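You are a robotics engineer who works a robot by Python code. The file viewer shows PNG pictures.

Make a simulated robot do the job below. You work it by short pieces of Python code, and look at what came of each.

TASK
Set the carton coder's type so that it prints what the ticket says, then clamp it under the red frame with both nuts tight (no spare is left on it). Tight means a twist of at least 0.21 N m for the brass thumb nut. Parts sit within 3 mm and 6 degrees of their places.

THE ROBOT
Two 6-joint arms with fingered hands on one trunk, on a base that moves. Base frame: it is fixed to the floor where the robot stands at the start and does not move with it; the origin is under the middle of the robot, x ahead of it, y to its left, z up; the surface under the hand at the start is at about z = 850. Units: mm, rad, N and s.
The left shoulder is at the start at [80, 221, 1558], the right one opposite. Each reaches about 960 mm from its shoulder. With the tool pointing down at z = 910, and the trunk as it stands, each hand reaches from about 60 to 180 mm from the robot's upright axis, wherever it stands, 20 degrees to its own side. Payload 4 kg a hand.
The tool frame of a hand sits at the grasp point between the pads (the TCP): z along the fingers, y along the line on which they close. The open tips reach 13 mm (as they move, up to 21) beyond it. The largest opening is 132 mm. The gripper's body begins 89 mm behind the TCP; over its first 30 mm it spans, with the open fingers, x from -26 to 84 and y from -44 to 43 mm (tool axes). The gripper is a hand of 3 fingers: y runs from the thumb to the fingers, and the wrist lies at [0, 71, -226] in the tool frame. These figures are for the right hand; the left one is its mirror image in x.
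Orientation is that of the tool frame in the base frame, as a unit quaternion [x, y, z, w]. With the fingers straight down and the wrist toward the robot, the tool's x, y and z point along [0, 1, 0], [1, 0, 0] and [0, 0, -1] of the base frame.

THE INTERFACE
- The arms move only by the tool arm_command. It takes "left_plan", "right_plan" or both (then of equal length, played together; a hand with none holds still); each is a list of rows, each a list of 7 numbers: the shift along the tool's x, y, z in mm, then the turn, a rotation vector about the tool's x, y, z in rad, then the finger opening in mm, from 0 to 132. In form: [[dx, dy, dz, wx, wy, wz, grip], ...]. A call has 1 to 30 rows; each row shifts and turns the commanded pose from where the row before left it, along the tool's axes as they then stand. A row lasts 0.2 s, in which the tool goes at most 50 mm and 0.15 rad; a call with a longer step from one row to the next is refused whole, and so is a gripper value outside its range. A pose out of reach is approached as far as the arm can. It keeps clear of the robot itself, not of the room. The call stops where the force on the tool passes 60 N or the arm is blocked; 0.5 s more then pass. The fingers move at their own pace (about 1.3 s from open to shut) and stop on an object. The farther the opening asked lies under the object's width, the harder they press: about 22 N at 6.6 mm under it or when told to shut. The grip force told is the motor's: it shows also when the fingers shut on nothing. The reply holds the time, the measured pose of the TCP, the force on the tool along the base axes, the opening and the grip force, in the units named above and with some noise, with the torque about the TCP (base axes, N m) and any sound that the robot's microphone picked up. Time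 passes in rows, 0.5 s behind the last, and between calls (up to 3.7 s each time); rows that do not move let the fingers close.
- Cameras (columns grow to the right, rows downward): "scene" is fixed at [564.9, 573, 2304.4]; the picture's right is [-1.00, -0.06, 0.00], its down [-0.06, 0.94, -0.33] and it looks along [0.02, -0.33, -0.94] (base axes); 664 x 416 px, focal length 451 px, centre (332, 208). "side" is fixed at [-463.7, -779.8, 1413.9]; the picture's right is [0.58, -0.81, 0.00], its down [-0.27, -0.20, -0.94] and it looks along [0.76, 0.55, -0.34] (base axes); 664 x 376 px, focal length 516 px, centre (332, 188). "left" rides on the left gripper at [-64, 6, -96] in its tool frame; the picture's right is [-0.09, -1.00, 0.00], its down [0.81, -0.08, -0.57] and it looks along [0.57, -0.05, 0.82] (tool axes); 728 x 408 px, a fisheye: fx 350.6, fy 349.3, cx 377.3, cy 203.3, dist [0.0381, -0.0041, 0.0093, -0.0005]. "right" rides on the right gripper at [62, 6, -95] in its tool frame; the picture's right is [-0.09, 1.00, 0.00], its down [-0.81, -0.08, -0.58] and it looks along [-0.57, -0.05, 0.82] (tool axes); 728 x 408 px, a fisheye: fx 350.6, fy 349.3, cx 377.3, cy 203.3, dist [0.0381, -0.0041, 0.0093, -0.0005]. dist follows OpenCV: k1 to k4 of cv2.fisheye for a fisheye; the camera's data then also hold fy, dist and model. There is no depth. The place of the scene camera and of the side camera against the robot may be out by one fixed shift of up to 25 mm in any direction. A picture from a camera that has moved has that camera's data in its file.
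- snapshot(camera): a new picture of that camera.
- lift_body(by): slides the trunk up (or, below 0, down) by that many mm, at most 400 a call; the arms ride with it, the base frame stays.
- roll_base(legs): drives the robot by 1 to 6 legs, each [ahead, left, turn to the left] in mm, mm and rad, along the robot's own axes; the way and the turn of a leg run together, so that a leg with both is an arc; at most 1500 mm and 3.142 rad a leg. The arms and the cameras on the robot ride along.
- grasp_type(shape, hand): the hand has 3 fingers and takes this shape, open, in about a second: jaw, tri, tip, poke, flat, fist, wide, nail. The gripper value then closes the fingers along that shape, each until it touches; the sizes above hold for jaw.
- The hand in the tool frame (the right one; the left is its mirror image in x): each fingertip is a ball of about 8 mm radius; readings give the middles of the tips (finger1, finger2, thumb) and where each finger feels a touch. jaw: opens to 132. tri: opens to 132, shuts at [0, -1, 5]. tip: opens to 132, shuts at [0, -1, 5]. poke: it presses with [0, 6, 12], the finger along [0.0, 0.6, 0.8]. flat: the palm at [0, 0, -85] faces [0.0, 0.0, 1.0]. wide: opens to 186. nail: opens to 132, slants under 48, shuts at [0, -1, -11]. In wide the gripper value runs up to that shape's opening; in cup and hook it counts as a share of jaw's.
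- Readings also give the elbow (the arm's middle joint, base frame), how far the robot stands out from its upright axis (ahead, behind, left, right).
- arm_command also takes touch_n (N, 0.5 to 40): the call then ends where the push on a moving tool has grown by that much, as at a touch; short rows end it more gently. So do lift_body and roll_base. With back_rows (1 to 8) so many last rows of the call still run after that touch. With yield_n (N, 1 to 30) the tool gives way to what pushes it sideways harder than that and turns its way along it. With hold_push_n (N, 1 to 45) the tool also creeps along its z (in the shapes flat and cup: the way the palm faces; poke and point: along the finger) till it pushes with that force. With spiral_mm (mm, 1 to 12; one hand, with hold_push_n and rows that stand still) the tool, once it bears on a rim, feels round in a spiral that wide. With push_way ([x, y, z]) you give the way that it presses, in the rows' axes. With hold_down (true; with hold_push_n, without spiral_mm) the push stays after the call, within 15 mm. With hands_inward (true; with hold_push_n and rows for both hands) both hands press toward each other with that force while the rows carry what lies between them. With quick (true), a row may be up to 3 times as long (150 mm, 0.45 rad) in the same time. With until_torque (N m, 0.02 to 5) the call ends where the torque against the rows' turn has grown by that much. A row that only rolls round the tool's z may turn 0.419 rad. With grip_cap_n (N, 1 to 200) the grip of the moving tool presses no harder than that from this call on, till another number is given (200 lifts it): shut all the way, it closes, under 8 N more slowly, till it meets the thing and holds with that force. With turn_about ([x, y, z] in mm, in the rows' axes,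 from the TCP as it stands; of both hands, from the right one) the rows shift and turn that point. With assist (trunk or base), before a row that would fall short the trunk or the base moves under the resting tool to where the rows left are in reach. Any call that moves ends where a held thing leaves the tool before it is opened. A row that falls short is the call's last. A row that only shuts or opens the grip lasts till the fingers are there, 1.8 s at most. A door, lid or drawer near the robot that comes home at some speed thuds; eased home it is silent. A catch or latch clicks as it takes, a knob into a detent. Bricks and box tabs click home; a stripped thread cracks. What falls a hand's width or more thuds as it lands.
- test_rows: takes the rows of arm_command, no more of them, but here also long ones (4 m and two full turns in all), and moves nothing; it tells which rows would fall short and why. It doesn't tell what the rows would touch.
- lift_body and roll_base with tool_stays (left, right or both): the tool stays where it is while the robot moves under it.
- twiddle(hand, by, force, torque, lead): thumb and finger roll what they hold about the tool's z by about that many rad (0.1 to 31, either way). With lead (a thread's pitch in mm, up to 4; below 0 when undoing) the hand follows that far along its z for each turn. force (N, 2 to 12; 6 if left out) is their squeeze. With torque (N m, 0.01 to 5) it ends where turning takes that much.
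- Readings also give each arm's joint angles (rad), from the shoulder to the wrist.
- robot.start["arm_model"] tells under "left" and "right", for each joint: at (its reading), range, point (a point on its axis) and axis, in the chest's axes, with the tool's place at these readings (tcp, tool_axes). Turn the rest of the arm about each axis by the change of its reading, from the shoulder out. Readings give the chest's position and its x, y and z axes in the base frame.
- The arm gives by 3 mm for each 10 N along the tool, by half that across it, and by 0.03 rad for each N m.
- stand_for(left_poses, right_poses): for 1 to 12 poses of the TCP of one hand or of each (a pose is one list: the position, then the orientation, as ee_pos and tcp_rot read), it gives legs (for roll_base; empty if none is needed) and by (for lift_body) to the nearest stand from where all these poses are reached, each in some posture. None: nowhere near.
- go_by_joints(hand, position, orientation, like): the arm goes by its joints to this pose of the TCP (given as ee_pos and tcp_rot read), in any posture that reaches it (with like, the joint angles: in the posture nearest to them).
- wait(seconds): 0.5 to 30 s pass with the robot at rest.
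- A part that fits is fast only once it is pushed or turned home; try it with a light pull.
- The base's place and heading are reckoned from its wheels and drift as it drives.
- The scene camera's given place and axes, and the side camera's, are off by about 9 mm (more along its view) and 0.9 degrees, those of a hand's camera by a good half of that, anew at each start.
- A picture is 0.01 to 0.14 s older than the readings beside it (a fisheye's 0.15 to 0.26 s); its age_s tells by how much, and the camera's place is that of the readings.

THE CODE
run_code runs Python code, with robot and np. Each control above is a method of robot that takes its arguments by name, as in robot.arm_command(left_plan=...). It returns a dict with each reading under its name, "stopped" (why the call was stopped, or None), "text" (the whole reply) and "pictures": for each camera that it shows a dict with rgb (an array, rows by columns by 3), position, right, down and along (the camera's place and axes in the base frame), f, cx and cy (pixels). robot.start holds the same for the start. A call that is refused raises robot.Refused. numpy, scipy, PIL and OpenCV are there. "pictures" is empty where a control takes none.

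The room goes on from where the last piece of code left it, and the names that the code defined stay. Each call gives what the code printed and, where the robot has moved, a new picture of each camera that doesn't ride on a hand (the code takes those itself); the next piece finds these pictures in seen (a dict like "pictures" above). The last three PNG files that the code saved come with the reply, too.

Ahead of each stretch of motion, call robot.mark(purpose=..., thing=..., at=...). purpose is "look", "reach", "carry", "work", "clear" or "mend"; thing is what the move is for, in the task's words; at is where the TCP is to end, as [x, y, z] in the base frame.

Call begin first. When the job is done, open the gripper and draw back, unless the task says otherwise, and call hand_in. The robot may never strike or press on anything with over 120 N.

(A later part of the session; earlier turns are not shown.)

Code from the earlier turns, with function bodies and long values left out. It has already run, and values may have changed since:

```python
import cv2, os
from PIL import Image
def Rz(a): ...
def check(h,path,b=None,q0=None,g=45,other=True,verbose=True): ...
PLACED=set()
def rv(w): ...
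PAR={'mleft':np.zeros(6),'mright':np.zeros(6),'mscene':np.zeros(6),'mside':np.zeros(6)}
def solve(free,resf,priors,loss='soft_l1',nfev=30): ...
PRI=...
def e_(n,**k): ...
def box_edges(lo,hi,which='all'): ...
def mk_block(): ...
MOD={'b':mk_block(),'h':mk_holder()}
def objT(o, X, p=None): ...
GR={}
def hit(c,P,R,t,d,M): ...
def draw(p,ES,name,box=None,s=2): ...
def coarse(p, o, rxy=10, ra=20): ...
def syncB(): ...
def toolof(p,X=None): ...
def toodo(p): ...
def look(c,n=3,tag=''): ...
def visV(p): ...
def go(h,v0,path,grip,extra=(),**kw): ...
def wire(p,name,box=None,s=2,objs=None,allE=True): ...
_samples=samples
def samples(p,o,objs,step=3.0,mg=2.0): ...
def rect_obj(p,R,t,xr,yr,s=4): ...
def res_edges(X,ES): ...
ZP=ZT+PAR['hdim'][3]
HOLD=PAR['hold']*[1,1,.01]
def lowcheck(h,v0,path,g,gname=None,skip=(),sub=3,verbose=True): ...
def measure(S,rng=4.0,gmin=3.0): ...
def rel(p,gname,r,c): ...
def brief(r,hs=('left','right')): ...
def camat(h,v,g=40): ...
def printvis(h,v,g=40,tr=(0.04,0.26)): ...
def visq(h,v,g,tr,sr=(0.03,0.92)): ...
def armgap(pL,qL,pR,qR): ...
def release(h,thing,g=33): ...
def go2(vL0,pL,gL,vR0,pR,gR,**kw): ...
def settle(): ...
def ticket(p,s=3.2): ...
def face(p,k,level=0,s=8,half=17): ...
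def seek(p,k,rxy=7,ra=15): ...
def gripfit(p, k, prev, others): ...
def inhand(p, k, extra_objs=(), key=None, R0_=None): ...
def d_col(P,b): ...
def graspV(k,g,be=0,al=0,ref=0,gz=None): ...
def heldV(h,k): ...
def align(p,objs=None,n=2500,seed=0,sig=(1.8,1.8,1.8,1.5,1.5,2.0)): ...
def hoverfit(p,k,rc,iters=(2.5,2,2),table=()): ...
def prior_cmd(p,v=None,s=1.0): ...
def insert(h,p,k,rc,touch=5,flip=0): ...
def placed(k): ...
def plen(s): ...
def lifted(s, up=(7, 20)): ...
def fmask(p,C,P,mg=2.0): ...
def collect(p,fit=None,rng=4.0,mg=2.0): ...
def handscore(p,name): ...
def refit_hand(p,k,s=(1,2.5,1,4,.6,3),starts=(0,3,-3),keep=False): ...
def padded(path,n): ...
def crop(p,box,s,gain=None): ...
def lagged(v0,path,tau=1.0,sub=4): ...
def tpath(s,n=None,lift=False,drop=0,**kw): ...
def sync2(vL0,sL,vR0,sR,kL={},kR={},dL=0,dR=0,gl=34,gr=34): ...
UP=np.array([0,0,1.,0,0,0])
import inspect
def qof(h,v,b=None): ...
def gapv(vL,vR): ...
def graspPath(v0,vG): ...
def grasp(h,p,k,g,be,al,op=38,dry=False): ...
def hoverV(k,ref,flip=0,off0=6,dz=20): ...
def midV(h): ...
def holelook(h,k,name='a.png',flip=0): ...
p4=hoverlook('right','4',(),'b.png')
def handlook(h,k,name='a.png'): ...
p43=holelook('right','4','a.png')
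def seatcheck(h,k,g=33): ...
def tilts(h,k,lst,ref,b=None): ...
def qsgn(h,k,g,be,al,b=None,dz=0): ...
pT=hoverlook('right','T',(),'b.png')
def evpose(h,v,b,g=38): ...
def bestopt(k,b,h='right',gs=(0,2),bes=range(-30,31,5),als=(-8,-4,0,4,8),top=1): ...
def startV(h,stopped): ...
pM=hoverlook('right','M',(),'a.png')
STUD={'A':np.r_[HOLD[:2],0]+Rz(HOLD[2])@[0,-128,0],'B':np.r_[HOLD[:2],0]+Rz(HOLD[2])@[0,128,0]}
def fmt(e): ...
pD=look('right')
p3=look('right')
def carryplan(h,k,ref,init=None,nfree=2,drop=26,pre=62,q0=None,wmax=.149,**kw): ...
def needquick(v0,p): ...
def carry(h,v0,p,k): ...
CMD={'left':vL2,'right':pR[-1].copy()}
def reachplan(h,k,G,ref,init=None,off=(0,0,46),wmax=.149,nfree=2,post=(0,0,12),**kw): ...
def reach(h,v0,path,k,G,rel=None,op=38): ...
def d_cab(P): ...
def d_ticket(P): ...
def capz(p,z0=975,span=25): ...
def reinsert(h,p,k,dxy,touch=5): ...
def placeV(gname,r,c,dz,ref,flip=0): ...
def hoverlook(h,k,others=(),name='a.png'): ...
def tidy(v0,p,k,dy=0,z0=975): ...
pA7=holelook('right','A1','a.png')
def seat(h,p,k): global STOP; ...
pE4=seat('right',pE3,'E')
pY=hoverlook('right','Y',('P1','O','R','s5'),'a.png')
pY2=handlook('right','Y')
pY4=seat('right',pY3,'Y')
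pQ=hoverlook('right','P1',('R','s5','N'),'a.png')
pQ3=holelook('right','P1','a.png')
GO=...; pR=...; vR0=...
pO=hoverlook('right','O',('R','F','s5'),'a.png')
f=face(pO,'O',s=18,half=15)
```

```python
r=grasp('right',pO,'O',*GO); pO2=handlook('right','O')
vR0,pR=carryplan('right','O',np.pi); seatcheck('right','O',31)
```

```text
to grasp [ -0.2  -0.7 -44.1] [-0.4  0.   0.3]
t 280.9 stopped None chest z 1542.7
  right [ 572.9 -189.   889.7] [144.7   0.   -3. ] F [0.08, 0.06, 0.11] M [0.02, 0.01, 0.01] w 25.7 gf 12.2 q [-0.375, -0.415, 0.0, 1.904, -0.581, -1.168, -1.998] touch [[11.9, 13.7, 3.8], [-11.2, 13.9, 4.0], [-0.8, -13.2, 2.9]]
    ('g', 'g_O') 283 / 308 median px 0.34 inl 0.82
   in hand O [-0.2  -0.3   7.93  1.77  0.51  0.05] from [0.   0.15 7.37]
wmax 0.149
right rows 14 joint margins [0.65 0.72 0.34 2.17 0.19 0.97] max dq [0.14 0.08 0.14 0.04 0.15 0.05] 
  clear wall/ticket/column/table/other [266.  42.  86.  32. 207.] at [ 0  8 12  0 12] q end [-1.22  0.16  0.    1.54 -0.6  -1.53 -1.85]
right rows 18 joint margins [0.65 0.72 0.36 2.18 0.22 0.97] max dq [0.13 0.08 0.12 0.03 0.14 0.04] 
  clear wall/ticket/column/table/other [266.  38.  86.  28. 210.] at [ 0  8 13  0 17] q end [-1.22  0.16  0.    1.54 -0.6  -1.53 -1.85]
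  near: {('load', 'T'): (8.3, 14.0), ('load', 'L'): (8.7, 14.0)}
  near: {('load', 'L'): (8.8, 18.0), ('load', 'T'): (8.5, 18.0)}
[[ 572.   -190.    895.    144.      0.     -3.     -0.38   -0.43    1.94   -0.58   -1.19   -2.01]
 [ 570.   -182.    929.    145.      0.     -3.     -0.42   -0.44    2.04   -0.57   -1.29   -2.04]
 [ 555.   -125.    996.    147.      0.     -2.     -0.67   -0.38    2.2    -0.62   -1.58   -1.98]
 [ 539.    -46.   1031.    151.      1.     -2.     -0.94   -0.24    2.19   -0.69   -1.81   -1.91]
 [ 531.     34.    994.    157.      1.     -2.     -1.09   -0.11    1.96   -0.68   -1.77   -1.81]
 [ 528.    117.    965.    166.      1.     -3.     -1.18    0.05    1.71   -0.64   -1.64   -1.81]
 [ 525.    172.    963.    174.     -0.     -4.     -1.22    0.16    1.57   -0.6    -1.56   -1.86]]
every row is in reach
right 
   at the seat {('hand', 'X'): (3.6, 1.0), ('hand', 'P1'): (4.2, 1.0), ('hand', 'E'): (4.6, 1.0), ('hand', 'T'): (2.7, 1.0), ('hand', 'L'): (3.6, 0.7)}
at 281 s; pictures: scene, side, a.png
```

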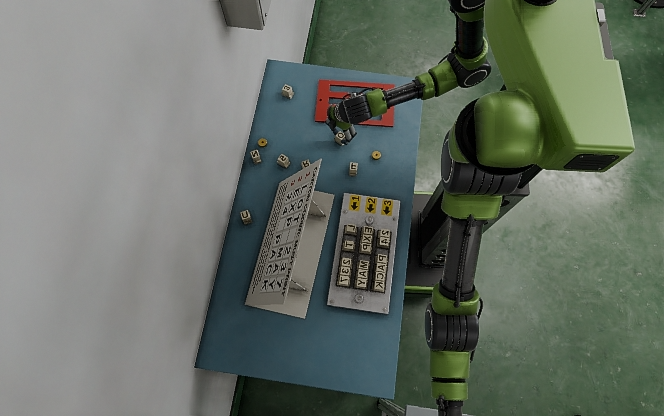

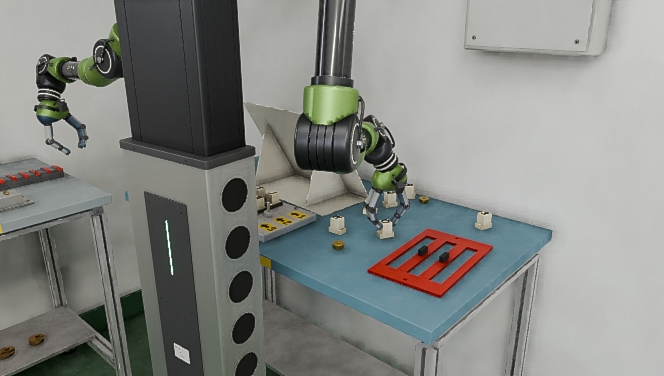

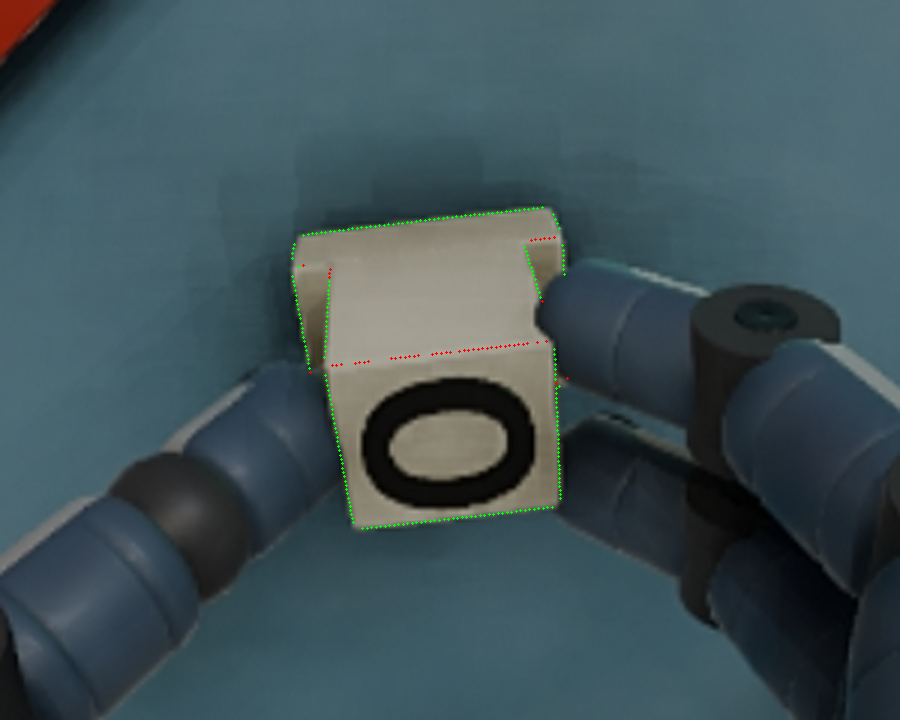

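```python
pR=capz(pR,972,20); n=len(pR); pR[:,2]+=np.interp(np.arange(n),[n-7,n-4,n-1],[0,6,3]); check('right',pR,g=28); lowcheck('right',vR0,lagged(vR0,pR),26,'g_O',skip=('O',))
carry('right',vR0,pR,'O'); pO3=holelook('right','O','a.png')
```

```text
right rows 14 joint margins [0.65 0.72 0.39 2.18 0.25 0.97] max dq [0.14 0.08 0.12 0.03 0.15 0.07] 
  clear wall/ticket/column/table/other [266.  38.  86.  32. 204.] at [ 0  7 12  0 12] q end [-1.22  0.16  0.    1.54 -0.6  -1.53 -1.85]
  near: {('load', 'L'): (11.6, 18.0), ('load', 'T'): (11.4, 18.0)}
t 284.2 stopped None chest z 1543.3
  right [526.1 176.6 956.5] [174.4  -0.5  -4.1] F [0.4, 0.1, -0.2] M [-0.01, 0.0, 0.05] w 25.2 gf 11.8 q [-1.218, 0.166, 0.0, 1.539, -0.602, -1.527, -1.847] touch [[12.1, 14.2, 4.3], [-11.7, 14.1, 4.0], [-0.6, -13.5, 4.0]]
    right reading - commanded [1.1 0.5 0.1] [-0.2 -0.2 -0.1]
   align (array([-1. ,  0.3, -2.5, -0. , -0.1, -0.2]), 15.3)
   ['hold 156/218 0.25', 'b_M 7/8 0.22', 'b_A1 18/32 0.79', 'b_E 85/99 0.25', 'b_3 30/50 0.49', 'b_2a 83/94 0.25', 'b_Y 36/41 0.76', 'b_P2 21/21 0.38', 'b_L 90/105 0.32', 'b_7 31/43 0.47', 'b_X 60/61 0.20', 'b_4 78/79 0.24', 'b_2b 61/67 0.29', 'g_O 255/299 0.35']
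   view [-0.9  0.5 -3.   0.6  1.  -0.1] hand [-0.43 -0.61  8.2   1.01  0.69 -0.12] block vs pocket (array([ 0.2,  1. , 47.2]), array([ 0.11,  0.72, -0.1 ]))
at 285 s; pictures: scene, side, a.png
```

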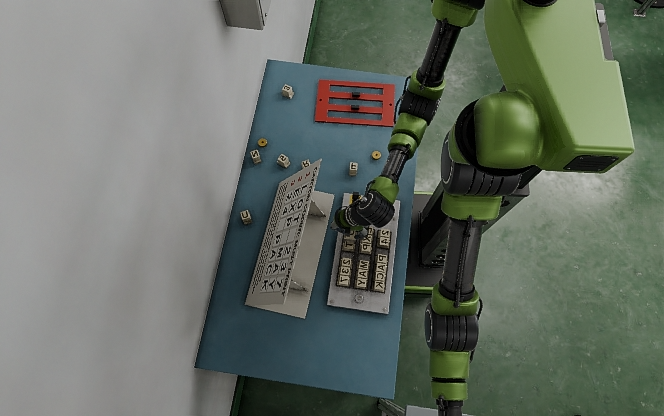

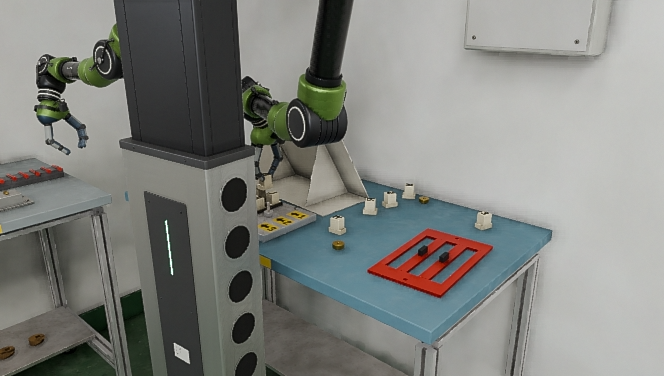

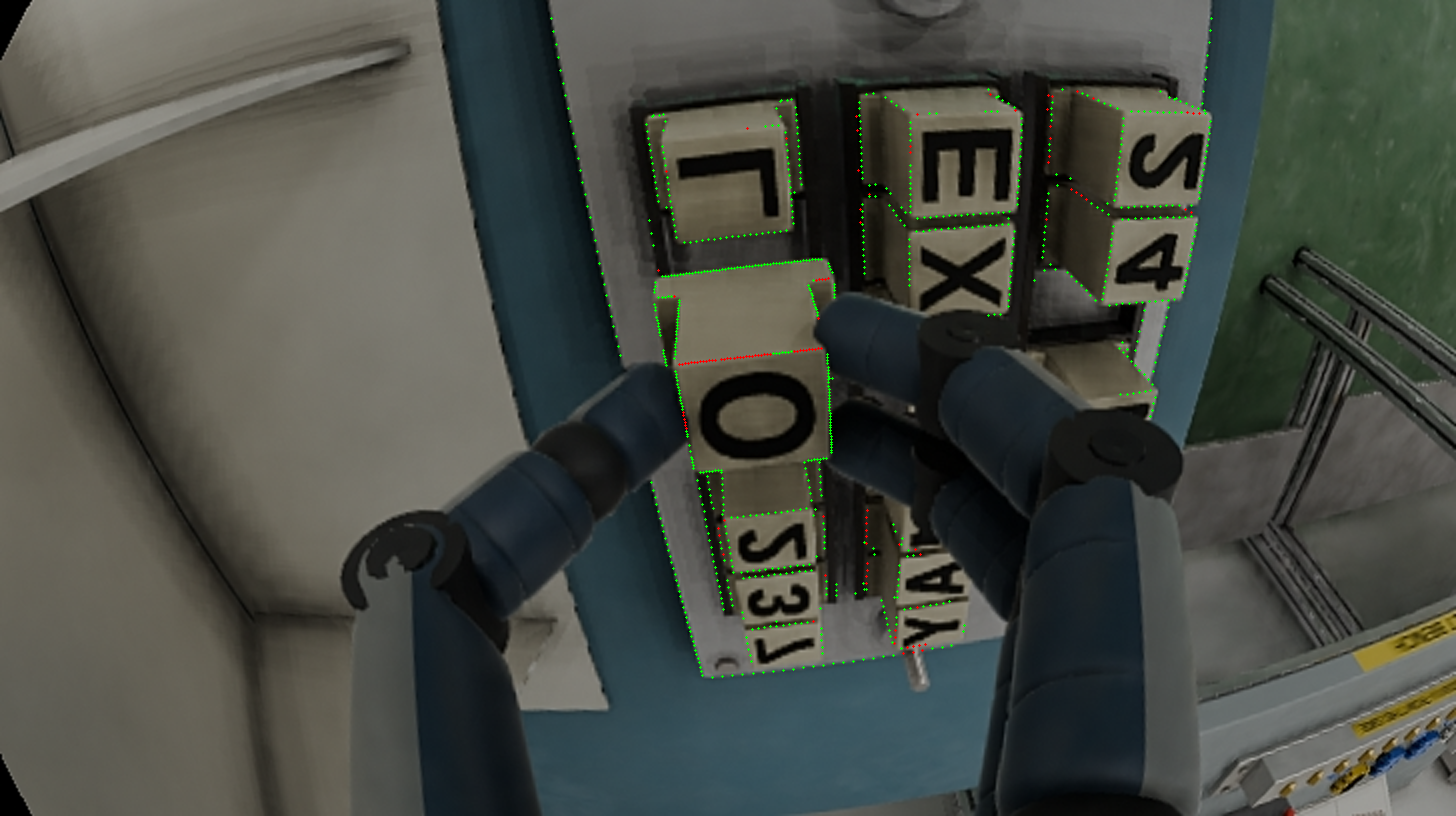

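```python
v0=visV(pO3); va=placeV('g_O',1,2,15,v0[3]); path=np.array([va+UP*z for z in (29,22,12,4,0)])
robot.mark(purpose='carry',thing='type block O',at=toodo(va-UP*15))
r=go('right',v0,path,12,touch_n=4); brief(r,['right']); settle(); CMD['right']=va
pO4=look('right'); prior_cmd(pO4,va,s=1.0); ES=hoverfit(pO4,'O',(1,2))
o=rel(pO4,'g_O',1,2)[0]
if not r['stopped'] and abs(o[1])<2 and 12<o[2]<18: pO5=seat('right',pO4,'O')
```

```text
t 286.5 stopped None chest z 1543.3
  right [524.7 176.1 925.4] [174.6  -0.1  -3.2] F [1.1, 0.0, -0.3] M [0.02, -0.01, -0.02] w 24.6 gf 12.0 q [-1.229, 0.166, 0.0, 1.447, -0.627, -1.454, -1.794] touch [[12.3, 12.5, 4.2], [-12.1, 12.7, 4.1], [0.5, -14.5, 4.6]]
   align (array([ 0.4, -0.6, -3.8, -0. ,  0.7,  0.1]), 14.3)
   ['hold 167/247 0.35', 'b_M 23/34 0.22', 'b_A1 27/45 0.90', 'b_E 108/123 0.33', 'b_3 36/49 0.40', 'b_2a 99/114 0.28', 'b_Y 25/27 0.58', 'b_T 30/30 0.20', 'b_P2 14/16 0.50', 'b_L 104/131 0.33', 'b_7 42/42 0.31', 'b_X 40/49 0.29', 'b_4 88/95 0.32', 'b_2b 65/81 0.29', 'g_O 237/247 0.53']
   view [ 0.6 -0.9 -3.7 -0.2  1.4 -0.5] hand [-0.4  -0.55  8.06  1.99  0.63  0.58] block vs pocket (array([ 0.9 ,  0.09, 16.75]), array([-0.38, -0.78, -0.04]))
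   correction [-0.37  0.05 -2.75] [ 0.03 -0.39 -0.78]
t 288.7 stopped None chest z 1543.4
  right [525.  176.7 908.5] [174.9  -0.6  -3.7] F [0.0, -0.5, 3.2] M [-0.05, 0.0, -0.05] w 24.6 gf 12.1 q [-1.222, 0.169, 0.0, 1.395, -0.614, -1.403, -1.768] touch [[11.1, 12.2, 3.4], [-12.1, 13.2, 3.3], [-0.6, -14.1, 4.1]]
   after: z reading over seat 1.9 block vs pocket (array([-0.02,  0.83, -0.31]), array([ 0.04, -0.1 , -0.04])) px 0.4
at 289 s; pictures: scene, side, b.png
```

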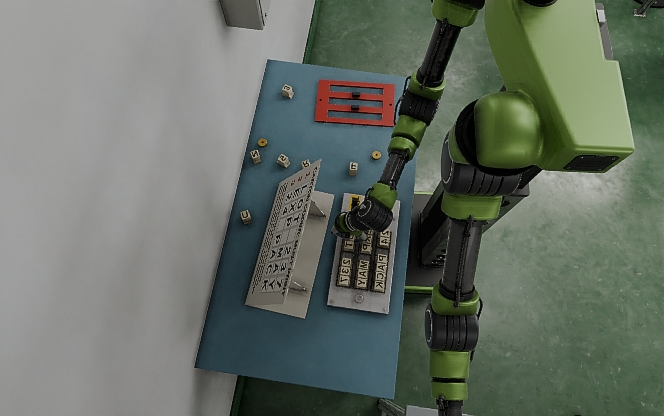

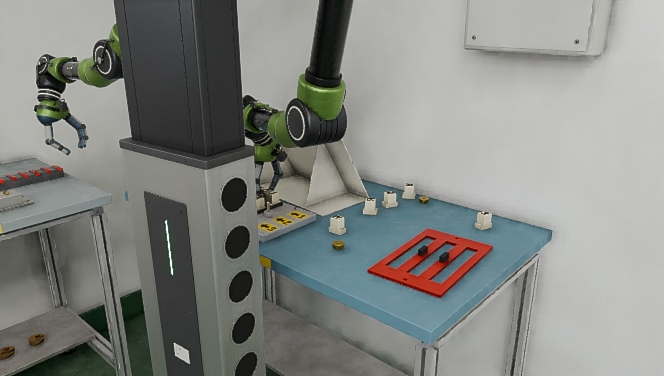

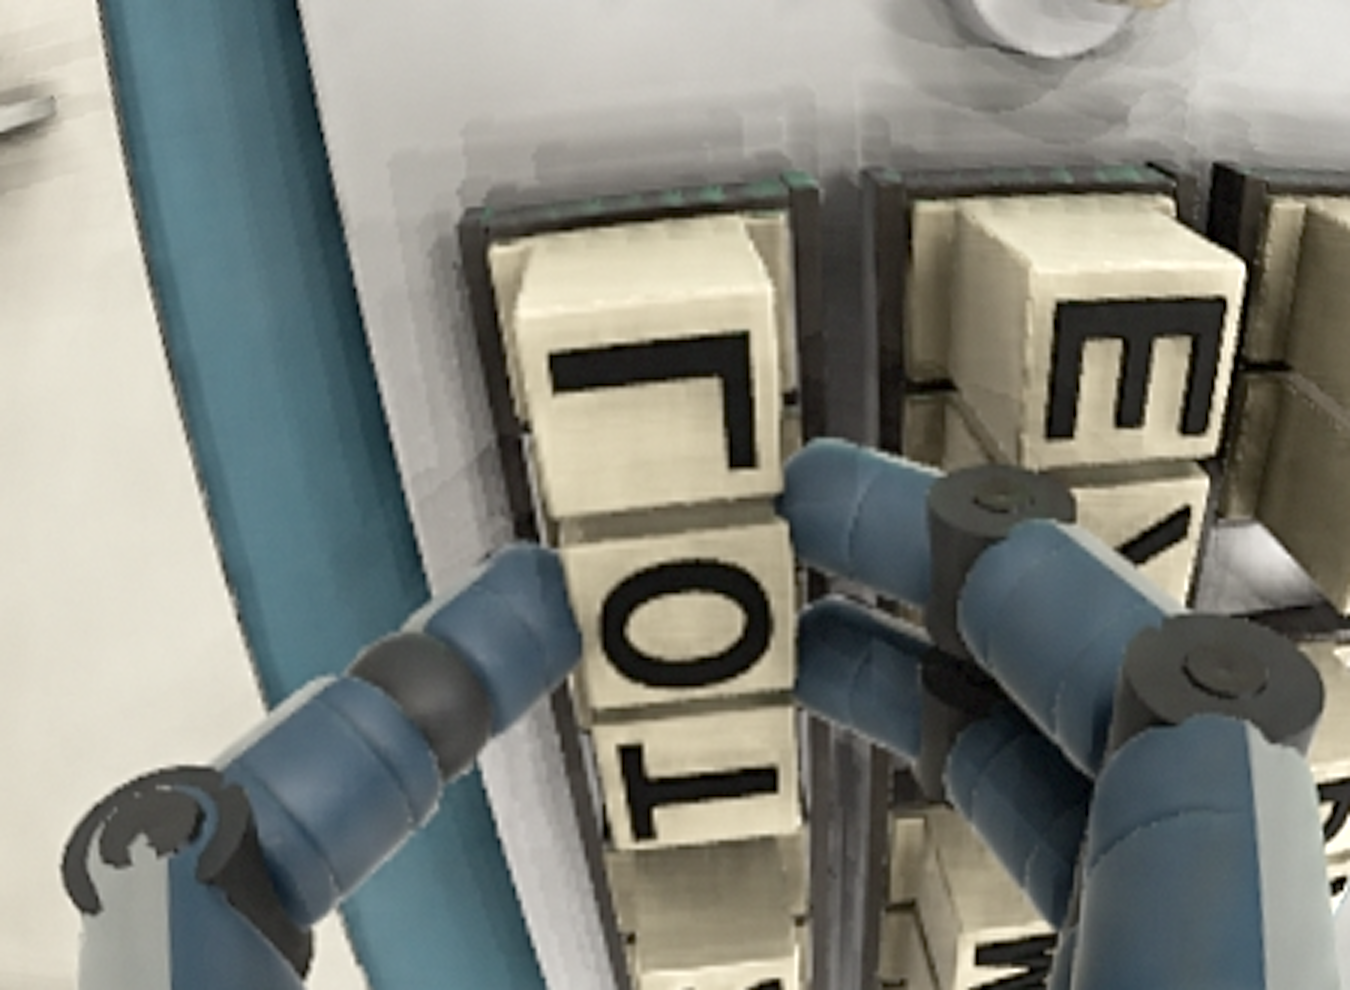

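```python
print(PLACED,len(PLACED))
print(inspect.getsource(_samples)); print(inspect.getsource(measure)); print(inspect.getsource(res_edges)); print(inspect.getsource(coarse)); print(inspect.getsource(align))
m=MOD['b']; print(np.shape(m['E']),m['K'],np.shape(m['Bx'])); print(m['E'][0],m['Bx'][0])
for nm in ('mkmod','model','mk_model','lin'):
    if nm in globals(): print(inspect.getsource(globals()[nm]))
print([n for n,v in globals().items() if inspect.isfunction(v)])
```

```text
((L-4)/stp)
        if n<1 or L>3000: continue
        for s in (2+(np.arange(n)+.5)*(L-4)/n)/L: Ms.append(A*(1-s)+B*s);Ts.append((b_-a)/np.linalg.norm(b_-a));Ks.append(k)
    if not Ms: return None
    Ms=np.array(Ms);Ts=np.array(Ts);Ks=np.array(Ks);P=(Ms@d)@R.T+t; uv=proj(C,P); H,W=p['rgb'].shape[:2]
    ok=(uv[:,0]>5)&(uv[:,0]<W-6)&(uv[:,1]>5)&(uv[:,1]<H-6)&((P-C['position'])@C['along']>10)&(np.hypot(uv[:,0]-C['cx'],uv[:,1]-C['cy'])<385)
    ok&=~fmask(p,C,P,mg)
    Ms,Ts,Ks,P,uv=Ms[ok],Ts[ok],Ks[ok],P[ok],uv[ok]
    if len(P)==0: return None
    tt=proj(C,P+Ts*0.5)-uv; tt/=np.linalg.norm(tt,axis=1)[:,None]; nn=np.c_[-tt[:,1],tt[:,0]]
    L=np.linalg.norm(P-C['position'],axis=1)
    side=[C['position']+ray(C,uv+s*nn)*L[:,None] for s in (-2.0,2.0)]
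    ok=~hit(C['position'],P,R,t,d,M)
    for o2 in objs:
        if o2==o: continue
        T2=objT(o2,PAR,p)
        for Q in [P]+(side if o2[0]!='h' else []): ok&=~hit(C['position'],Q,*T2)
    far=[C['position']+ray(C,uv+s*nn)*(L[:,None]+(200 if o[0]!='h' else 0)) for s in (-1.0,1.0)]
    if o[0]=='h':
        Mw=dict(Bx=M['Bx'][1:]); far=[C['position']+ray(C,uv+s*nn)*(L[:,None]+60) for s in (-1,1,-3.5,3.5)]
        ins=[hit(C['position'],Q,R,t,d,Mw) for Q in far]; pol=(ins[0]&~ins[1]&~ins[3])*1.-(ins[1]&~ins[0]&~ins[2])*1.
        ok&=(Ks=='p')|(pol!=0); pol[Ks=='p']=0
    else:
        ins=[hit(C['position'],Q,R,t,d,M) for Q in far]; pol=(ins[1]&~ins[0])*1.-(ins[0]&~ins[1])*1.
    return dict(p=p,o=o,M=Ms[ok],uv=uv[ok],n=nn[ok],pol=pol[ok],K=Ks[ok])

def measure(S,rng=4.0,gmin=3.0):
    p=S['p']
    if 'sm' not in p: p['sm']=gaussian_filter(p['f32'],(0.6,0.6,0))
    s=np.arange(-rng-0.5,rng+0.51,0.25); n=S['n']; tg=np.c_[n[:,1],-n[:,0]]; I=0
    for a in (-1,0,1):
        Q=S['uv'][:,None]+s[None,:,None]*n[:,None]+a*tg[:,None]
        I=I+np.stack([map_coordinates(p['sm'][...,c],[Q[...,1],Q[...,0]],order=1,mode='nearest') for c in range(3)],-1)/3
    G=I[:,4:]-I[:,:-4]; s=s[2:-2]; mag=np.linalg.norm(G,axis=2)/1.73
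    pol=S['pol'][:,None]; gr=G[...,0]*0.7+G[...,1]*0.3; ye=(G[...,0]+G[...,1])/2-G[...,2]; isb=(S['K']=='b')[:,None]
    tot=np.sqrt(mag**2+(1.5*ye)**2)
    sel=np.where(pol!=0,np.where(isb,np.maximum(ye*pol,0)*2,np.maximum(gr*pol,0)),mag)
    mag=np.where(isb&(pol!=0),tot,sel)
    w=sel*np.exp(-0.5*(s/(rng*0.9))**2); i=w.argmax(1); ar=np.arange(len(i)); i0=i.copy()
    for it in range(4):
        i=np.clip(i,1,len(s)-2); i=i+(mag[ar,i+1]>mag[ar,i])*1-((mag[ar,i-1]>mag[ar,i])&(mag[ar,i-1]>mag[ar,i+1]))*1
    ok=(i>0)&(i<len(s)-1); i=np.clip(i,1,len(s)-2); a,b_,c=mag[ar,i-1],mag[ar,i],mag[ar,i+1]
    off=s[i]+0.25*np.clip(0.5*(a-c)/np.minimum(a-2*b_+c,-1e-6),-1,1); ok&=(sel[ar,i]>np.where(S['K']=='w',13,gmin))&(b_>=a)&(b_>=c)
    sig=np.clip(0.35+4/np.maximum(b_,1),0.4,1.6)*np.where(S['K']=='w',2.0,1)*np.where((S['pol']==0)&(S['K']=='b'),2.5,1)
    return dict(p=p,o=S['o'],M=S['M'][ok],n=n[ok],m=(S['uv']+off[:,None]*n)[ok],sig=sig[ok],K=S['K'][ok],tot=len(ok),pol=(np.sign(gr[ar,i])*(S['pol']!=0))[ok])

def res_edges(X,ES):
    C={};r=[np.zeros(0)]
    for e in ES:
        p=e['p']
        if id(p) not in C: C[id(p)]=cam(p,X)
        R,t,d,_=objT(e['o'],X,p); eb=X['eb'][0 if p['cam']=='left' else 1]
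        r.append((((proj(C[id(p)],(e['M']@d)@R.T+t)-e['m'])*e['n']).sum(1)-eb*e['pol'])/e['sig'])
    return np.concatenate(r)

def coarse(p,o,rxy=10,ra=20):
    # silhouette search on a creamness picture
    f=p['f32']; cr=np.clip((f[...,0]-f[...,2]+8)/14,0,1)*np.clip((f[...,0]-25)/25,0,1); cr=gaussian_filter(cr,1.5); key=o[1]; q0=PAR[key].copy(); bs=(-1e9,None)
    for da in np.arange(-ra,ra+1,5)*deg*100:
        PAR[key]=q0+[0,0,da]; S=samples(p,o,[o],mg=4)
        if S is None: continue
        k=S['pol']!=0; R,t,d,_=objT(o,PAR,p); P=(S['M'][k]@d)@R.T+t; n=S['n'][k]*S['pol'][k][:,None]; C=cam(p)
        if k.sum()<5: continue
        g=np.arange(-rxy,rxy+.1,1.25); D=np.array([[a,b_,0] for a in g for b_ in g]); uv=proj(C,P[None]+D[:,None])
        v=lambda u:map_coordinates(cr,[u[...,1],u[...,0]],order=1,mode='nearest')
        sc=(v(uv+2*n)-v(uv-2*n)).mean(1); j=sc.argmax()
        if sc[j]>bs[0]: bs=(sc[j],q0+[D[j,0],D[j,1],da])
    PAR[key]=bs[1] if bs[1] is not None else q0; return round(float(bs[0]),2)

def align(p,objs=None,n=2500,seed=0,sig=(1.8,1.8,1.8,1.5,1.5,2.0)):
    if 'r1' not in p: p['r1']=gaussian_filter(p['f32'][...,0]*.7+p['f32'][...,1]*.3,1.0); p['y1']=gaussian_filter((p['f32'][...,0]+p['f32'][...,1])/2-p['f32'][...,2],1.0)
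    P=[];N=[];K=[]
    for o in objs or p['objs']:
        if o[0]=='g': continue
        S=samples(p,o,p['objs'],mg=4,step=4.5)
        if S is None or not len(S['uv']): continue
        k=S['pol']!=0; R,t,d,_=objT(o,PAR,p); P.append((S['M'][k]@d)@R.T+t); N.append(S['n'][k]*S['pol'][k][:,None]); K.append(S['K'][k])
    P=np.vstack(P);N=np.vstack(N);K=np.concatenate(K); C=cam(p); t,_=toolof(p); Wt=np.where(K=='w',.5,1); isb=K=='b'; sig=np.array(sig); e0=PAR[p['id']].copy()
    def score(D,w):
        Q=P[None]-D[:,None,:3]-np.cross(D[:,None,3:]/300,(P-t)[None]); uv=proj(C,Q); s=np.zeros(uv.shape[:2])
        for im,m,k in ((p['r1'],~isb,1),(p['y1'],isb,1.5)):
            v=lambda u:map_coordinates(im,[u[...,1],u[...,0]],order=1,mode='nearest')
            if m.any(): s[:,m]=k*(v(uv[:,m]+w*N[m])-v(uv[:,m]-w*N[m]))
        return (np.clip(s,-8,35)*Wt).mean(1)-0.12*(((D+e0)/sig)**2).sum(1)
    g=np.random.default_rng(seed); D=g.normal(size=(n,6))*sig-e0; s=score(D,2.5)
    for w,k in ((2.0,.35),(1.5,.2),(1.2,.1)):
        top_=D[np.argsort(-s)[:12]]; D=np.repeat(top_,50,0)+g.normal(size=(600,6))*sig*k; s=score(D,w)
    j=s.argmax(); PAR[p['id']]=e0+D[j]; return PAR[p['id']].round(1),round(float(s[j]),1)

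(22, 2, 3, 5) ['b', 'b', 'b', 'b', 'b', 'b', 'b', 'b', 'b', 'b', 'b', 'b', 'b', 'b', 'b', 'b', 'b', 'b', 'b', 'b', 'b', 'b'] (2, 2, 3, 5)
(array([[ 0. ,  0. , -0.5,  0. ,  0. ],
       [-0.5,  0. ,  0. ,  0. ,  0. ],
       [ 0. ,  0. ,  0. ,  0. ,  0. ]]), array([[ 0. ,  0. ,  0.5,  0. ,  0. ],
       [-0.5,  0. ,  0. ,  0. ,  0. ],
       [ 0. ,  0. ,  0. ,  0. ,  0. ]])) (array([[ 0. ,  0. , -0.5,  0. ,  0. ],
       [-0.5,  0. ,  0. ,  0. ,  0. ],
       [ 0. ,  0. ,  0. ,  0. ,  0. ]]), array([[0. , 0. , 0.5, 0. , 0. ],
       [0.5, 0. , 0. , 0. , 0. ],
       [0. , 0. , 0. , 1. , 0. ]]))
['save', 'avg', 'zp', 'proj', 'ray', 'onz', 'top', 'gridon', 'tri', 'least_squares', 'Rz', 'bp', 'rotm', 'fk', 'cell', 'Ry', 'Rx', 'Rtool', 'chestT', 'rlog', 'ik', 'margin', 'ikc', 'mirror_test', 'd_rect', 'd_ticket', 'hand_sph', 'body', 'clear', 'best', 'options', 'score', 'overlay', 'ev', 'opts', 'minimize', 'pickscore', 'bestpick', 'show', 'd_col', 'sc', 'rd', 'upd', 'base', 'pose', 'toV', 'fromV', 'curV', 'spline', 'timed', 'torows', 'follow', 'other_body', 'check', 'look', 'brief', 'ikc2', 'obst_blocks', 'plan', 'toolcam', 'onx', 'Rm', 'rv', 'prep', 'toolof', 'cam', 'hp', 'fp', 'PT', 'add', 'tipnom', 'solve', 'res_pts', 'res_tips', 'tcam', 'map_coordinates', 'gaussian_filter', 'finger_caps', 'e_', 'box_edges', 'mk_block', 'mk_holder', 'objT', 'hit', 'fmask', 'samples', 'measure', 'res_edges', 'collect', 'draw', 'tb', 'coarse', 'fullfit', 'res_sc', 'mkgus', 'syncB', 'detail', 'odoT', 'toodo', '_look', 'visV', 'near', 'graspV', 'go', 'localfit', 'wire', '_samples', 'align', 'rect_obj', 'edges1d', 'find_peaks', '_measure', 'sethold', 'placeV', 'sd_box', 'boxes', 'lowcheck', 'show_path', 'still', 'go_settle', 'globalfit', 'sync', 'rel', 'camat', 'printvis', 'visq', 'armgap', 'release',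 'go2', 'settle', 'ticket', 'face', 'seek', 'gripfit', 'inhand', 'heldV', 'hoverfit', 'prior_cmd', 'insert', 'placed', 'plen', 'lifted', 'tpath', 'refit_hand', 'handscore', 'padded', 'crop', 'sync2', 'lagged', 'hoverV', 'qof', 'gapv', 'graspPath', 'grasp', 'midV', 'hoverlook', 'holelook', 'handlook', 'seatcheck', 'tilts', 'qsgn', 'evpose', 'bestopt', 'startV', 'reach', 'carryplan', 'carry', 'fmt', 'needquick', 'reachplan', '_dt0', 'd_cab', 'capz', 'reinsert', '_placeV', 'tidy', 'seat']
at 289 s; pictures: none, as the robot has not moved
```

```python
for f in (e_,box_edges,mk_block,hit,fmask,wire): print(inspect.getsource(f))
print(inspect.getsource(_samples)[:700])
Image.fromarray(np.vstack([np.hstack([crop(pY,(628,10,728,110),6),crop(pD,(628,0,728,100),6)]),np.hstack([crop(p4,(50,260,150,360),6),crop(pY2,(628,10,728,110),6)])])).save('a.png')
```

```text
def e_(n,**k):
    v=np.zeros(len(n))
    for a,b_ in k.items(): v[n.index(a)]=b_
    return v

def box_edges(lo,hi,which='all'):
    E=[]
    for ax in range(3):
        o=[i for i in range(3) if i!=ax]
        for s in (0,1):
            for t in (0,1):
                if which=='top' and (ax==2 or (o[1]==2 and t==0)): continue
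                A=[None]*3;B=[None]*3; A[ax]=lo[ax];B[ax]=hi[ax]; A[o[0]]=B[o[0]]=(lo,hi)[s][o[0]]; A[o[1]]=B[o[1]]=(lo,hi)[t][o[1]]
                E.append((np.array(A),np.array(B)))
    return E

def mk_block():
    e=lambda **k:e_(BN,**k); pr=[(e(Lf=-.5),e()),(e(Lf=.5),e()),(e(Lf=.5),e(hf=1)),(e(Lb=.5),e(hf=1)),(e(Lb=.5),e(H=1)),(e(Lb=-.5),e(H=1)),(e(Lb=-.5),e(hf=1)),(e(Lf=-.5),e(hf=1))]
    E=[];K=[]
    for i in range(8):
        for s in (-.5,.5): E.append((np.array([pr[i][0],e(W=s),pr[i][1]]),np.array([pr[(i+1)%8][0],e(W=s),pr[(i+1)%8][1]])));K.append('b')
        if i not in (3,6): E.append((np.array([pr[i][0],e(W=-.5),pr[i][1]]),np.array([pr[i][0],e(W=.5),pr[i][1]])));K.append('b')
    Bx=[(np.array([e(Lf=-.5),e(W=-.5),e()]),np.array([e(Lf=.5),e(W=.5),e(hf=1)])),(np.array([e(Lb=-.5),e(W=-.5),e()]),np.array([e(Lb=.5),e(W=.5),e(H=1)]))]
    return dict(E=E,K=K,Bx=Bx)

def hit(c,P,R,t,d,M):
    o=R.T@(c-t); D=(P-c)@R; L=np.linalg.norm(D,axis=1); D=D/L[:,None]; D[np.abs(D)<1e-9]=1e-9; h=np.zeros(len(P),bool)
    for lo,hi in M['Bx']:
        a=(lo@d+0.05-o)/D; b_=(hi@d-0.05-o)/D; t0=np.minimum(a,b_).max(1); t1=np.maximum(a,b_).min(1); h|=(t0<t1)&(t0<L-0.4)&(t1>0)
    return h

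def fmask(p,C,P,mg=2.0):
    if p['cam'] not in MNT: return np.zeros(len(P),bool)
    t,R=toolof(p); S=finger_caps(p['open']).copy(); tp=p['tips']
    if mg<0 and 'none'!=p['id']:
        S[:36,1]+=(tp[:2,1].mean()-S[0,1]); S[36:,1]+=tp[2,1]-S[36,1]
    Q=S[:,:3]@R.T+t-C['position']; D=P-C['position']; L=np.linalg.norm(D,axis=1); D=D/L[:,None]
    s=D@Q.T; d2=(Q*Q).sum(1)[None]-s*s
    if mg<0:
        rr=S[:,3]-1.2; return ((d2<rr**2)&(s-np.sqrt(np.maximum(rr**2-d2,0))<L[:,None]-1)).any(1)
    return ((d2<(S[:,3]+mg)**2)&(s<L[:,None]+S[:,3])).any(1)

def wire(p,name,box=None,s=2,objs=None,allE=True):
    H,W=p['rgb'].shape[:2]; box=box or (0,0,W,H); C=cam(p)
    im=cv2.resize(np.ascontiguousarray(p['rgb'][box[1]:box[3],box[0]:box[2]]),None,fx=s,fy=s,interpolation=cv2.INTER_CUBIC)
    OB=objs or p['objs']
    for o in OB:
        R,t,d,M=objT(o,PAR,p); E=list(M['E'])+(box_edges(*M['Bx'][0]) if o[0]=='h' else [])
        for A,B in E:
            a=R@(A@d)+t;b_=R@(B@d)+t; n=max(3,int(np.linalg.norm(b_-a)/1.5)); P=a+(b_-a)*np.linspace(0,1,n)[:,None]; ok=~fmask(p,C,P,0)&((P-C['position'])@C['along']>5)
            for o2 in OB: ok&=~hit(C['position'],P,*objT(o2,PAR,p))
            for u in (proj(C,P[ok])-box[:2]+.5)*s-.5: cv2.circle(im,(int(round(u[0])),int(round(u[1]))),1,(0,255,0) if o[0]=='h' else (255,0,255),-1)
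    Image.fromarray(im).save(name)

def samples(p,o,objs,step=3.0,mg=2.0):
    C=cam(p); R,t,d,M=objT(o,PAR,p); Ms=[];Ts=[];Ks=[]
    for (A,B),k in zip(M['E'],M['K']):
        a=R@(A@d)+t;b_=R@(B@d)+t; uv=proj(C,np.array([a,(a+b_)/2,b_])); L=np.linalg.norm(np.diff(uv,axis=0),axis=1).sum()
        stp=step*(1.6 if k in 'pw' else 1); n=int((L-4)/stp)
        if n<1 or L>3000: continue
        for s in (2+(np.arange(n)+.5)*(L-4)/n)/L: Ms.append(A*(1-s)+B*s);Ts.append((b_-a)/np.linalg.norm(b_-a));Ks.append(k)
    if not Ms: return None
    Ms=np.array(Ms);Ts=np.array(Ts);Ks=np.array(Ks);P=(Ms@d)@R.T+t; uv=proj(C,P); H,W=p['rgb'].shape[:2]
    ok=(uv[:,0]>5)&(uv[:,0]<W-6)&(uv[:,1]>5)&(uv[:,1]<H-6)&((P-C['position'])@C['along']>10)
at 289 s; pictures: a.png
```

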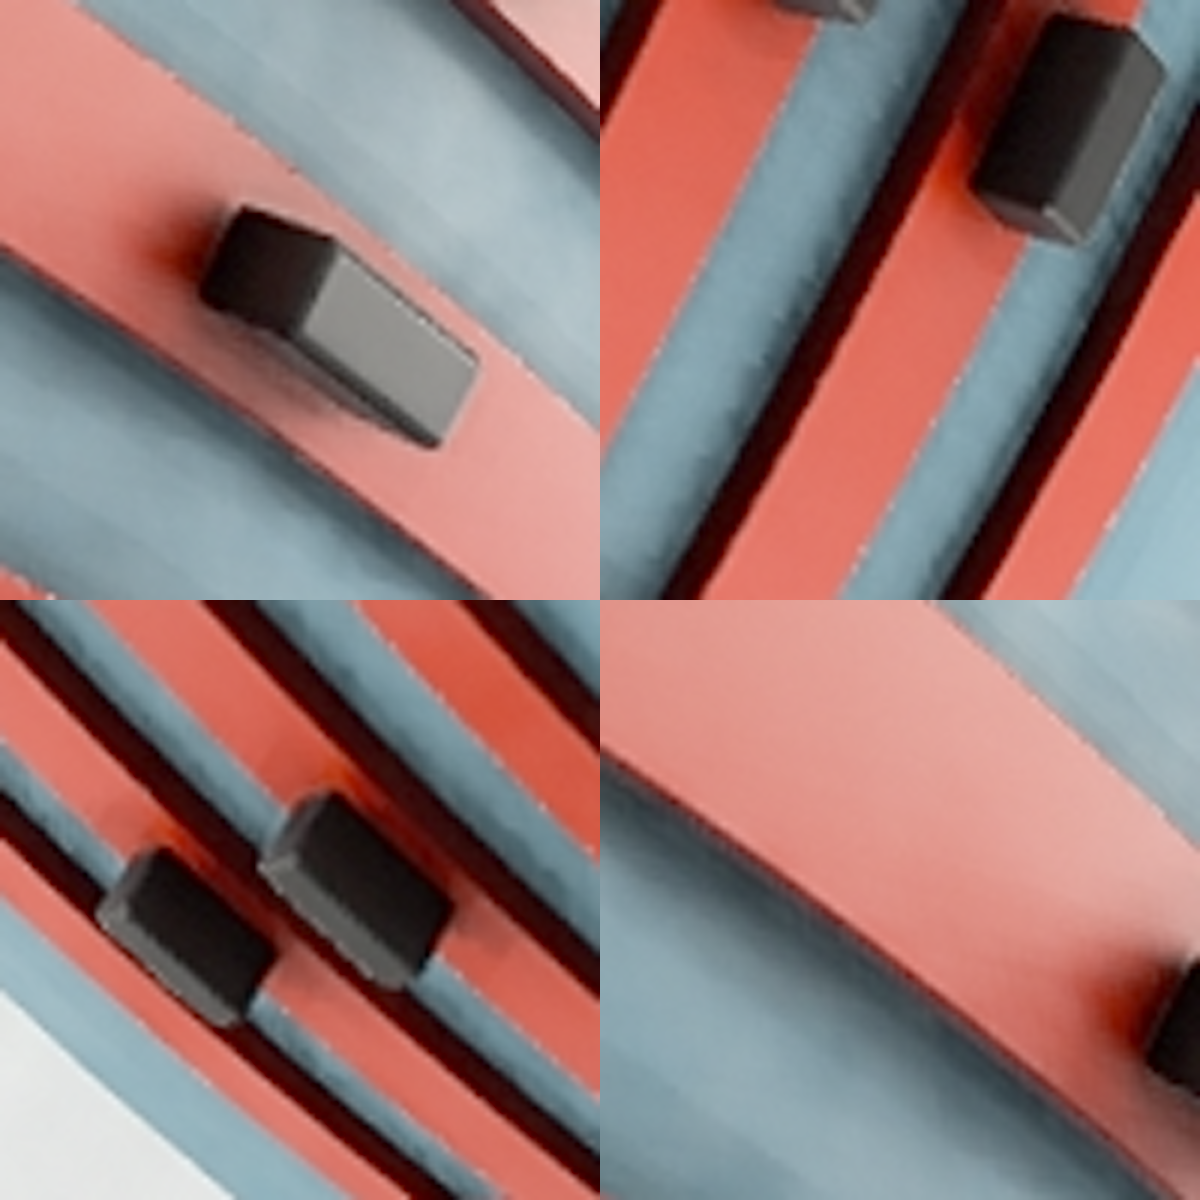

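```python
FN2=['FL','FW','FT','WL','WW','PR','HL','HT','HH','SL','SR']
def mk_frame():
    e=lambda **k:e_(FN2,**k); E=[];Bx=[]
    def bx(lo,hi,edges=True):
        Bx.append((np.array(lo),np.array(hi)))
    for lo,hi in [([e(FL=-1),e(FW=-1),e()],[e(FL=1),e(FW=1),e(FT=1)])]: E+=box_edges(np.array(lo),np.array(hi))
    for j in (-1,0,1): E+=[x for x in box_edges(np.array([e(WL=-1),e(PR=j,WW=-1),e()]),np.array([e(WL=1),e(PR=j,WW=1),e(FT=1)])) if np.allclose(x[0][2],x[1][2])]
    for s in (-.5,.5):
        lo,hi=np.array([e(HL=-1),e(PR=s,HT=-1),e(FT=1)]),np.array([e(HL=1),e(PR=s,HT=1),e(FT=1,HH=1)]); E+=box_edges(lo,hi); Bx.append((lo,hi))
    bx([e(FL=-1),e(FW=-1),e()],[e(WL=-1),e(FW=1),e(FT=1)]); bx([e(WL=1),e(FW=-1),e()],[e(FL=1),e(FW=1),e(FT=1)])
    for a,b_ in [(e(FW=-1),e(PR=-1,WW=-1)),(e(PR=-1,WW=1),e(WW=-1)),(e(WW=1),e(PR=1,WW=-1)),(e(PR=1,WW=1),e(FW=1))]: bx([e(FL=-1),a,e()],[e(FL=1),b_,e(FT=1)])
    return dict(E=E,K=['r']*len(E),Bx=Bx)
MOD['f']=mk_frame(); PAR['fd']=np.array([140.8,87.8,7,99,14.5,54,14,6,18,128,4.5]); PRI['fd']=(PAR['fd'].copy(),np.array([1,1,1,2,1,.3,3,3,4,.1,.1]))
_objT=objT
def objT(o,X,p=None):
    if o[0]=='f':
        q=X[o[1]]; return Rz(q[2]/100),np.array([q[0],q[1],X['ZT'][0]]),X['fd'],MOD['f']
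    if o[0]=='F':   # in the hand: q = frame origin in the tool frame, small rotation
        q=X[o[1]]; t,R=toolof(p,X); return R@rv(q[3:]/100)@GR[o[1]],t+R@q[:3],X['fd'],MOD['f']
    if o[0]=='S':   # free pose in the world
        q=X[o[1]]; return rv(q[3:]/100)@Rz(HOLD[2]+np.pi/2),q[:3].copy(),X['fd'],MOD['f']
    return _objT(o,X,p)
def collectF(p,o,rng=4,mg=2.):
    S=samples(p,o,p['objs'],mg=mg,step=4.)
    if S is None or len(S['uv'])<4: return []
    S['pol']=S['pol']*0; return [measure(S,rng,gmin=5.)]
FO=('f','frame'); FV=[p4,pD,p3,pY,pY2,pO,pO2,pT,pM]
for p in FV:
    p['objs']=[o for o in p.get('objs',[]) if o[0]=='b' and not o[2] and o[1][2:] not in PLACED]+[FO]; PRI[p['id']]=(PAR[p['id']].copy(),np.array([1.5,1.5,.7,1,1,1.2]))
PRI['frame']=(PAR['frame'].copy(),np.array([3,3,2.]))
for rng in (6,4,3,2.5):
    ES=sum([collectF(p,FO,rng) for p in FV],[]); sd=solve(['frame','fd']+[p['id'] for p in FV],lambda X:res_edges(X,ES)*0.6,PRI,nfev=8)
print(PAR['frame'].round(2),dict(zip(FN2,PAR['fd'].round(1))),sd['fd'].round(1)); print([(len(e['m']),np.median(np.abs(res_edges(PAR,[e])*e['sig'])).round(2)) for e in ES])
draw(pY,ES,'a.png',box=(428,0,728,200),s=4); draw(p4,ES,'b.png',box=(0,140,200,400),s=4); draw(pD,ES,'c.png',box=(500,0,728,200),s=4)
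```

```text
[ 524.58 -347.17   -1.98] {'FL': np.float64(141.2), 'FW': np.float64(88.1), 'FT': np.float64(7.7), 'WL': np.float64(99.1), 'WW': np.float64(14.7), 'PR': np.float64(54.0), 'HL': np.float64(14.2), 'HT': np.float64(5.3), 'HH': np.float64(16.3), 'SL': np.float64(128.0), 'SR': np.float64(4.5)} [0.3 0.2 0.1 0.2 0.  0.1 0.2 0.1 0.2 0.1 0.1]
[(511, np.float64(0.09)), (364, np.float64(0.1)), (324, np.float64(0.09)), (387, np.float64(0.23)), (217, np.float64(0.14)), (213, np.float64(0.24)), (274, np.float64(0.24)), (58, np.float64(0.08)), (168, np.float64(0.07))]
at 289 s; pictures: a.png, b.png, c.png
```

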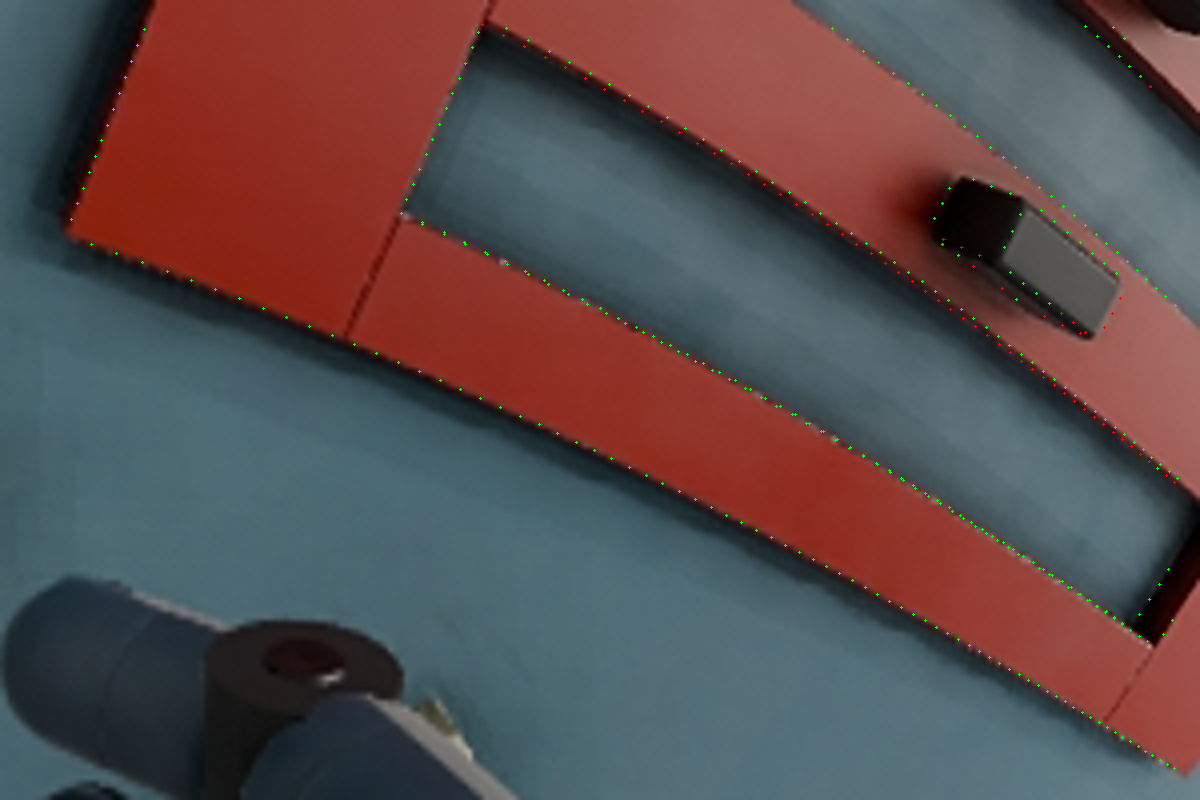

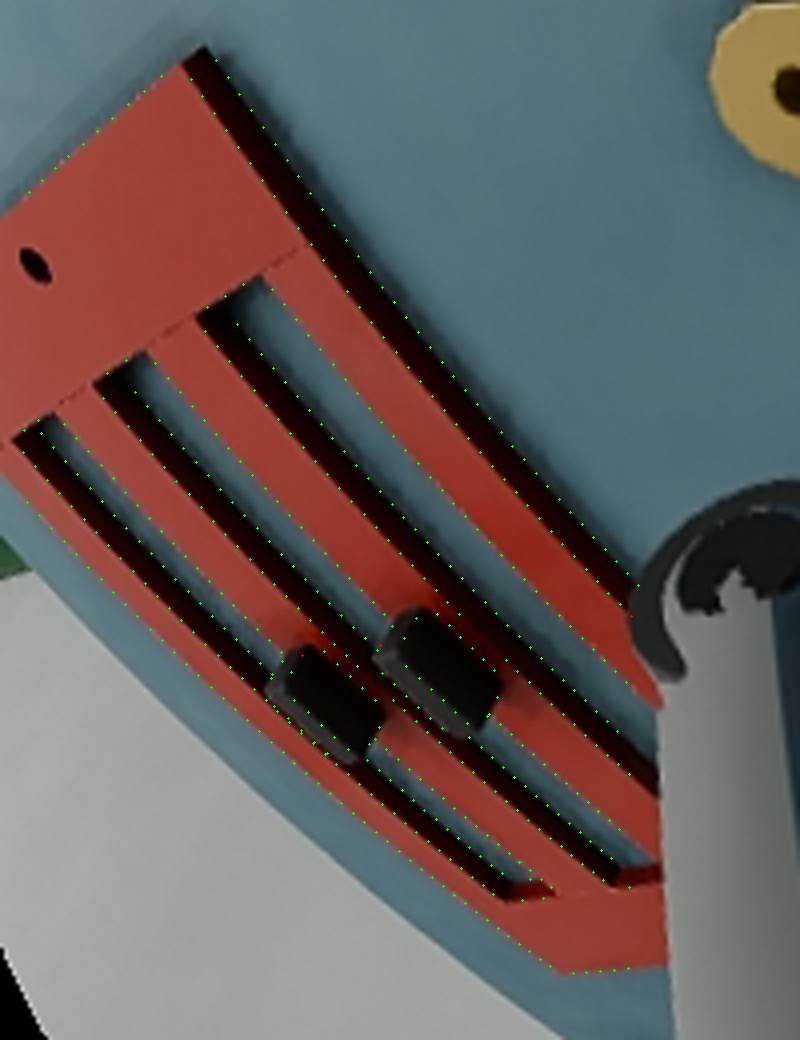

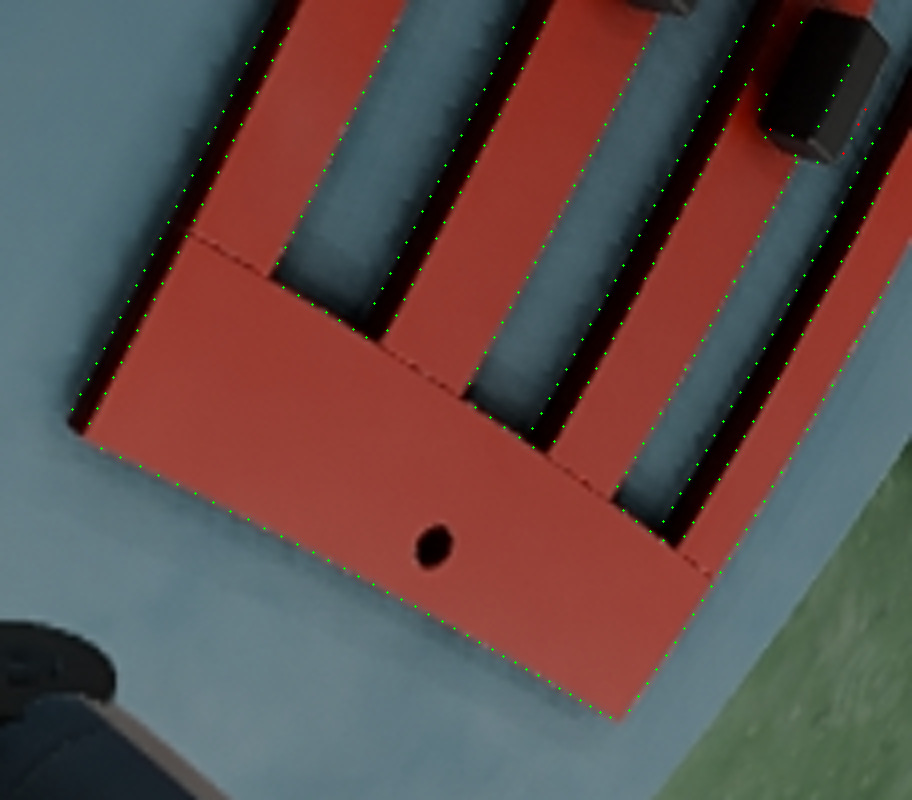

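```python
ims=[]
for p,s in ((pO,1),(pO2,1),(p3,-1),(pD,-1)):
    R,t,d,_=objT(FO,PAR); im,_,_=rect_obj(p,R,t+R@[s*128,0,d[2]],(-10,10),(-10,10),16); ims.append(np.clip(im*1.6,0,255).astype(np.uint8))
row1=np.hstack(ims); ims=[]
for p,nm,z in ((pA7,'B',39),(pY4,'B',39),(pE4,'A',39),(p43,'A',39)):
    im,_,_=rect_obj(p,Rz(HOLD[2]),np.r_[STUD[nm][:2],ZP+z],(-10,10),(-10,10),16); ims.append(np.clip(im*200/np.percentile(im,90),0,255).astype(np.uint8))
im=np.ascontiguousarray(np.vstack([row1,np.hstack(ims)]))
for i in range(4):
    for j in range(2):
        cv2.circle(im,(160+320*i,160+320*j),64,(0,255,0),1)
Image.fromarray(im).save('a.png')
```

```text
at 289 s; pictures: a.png
```

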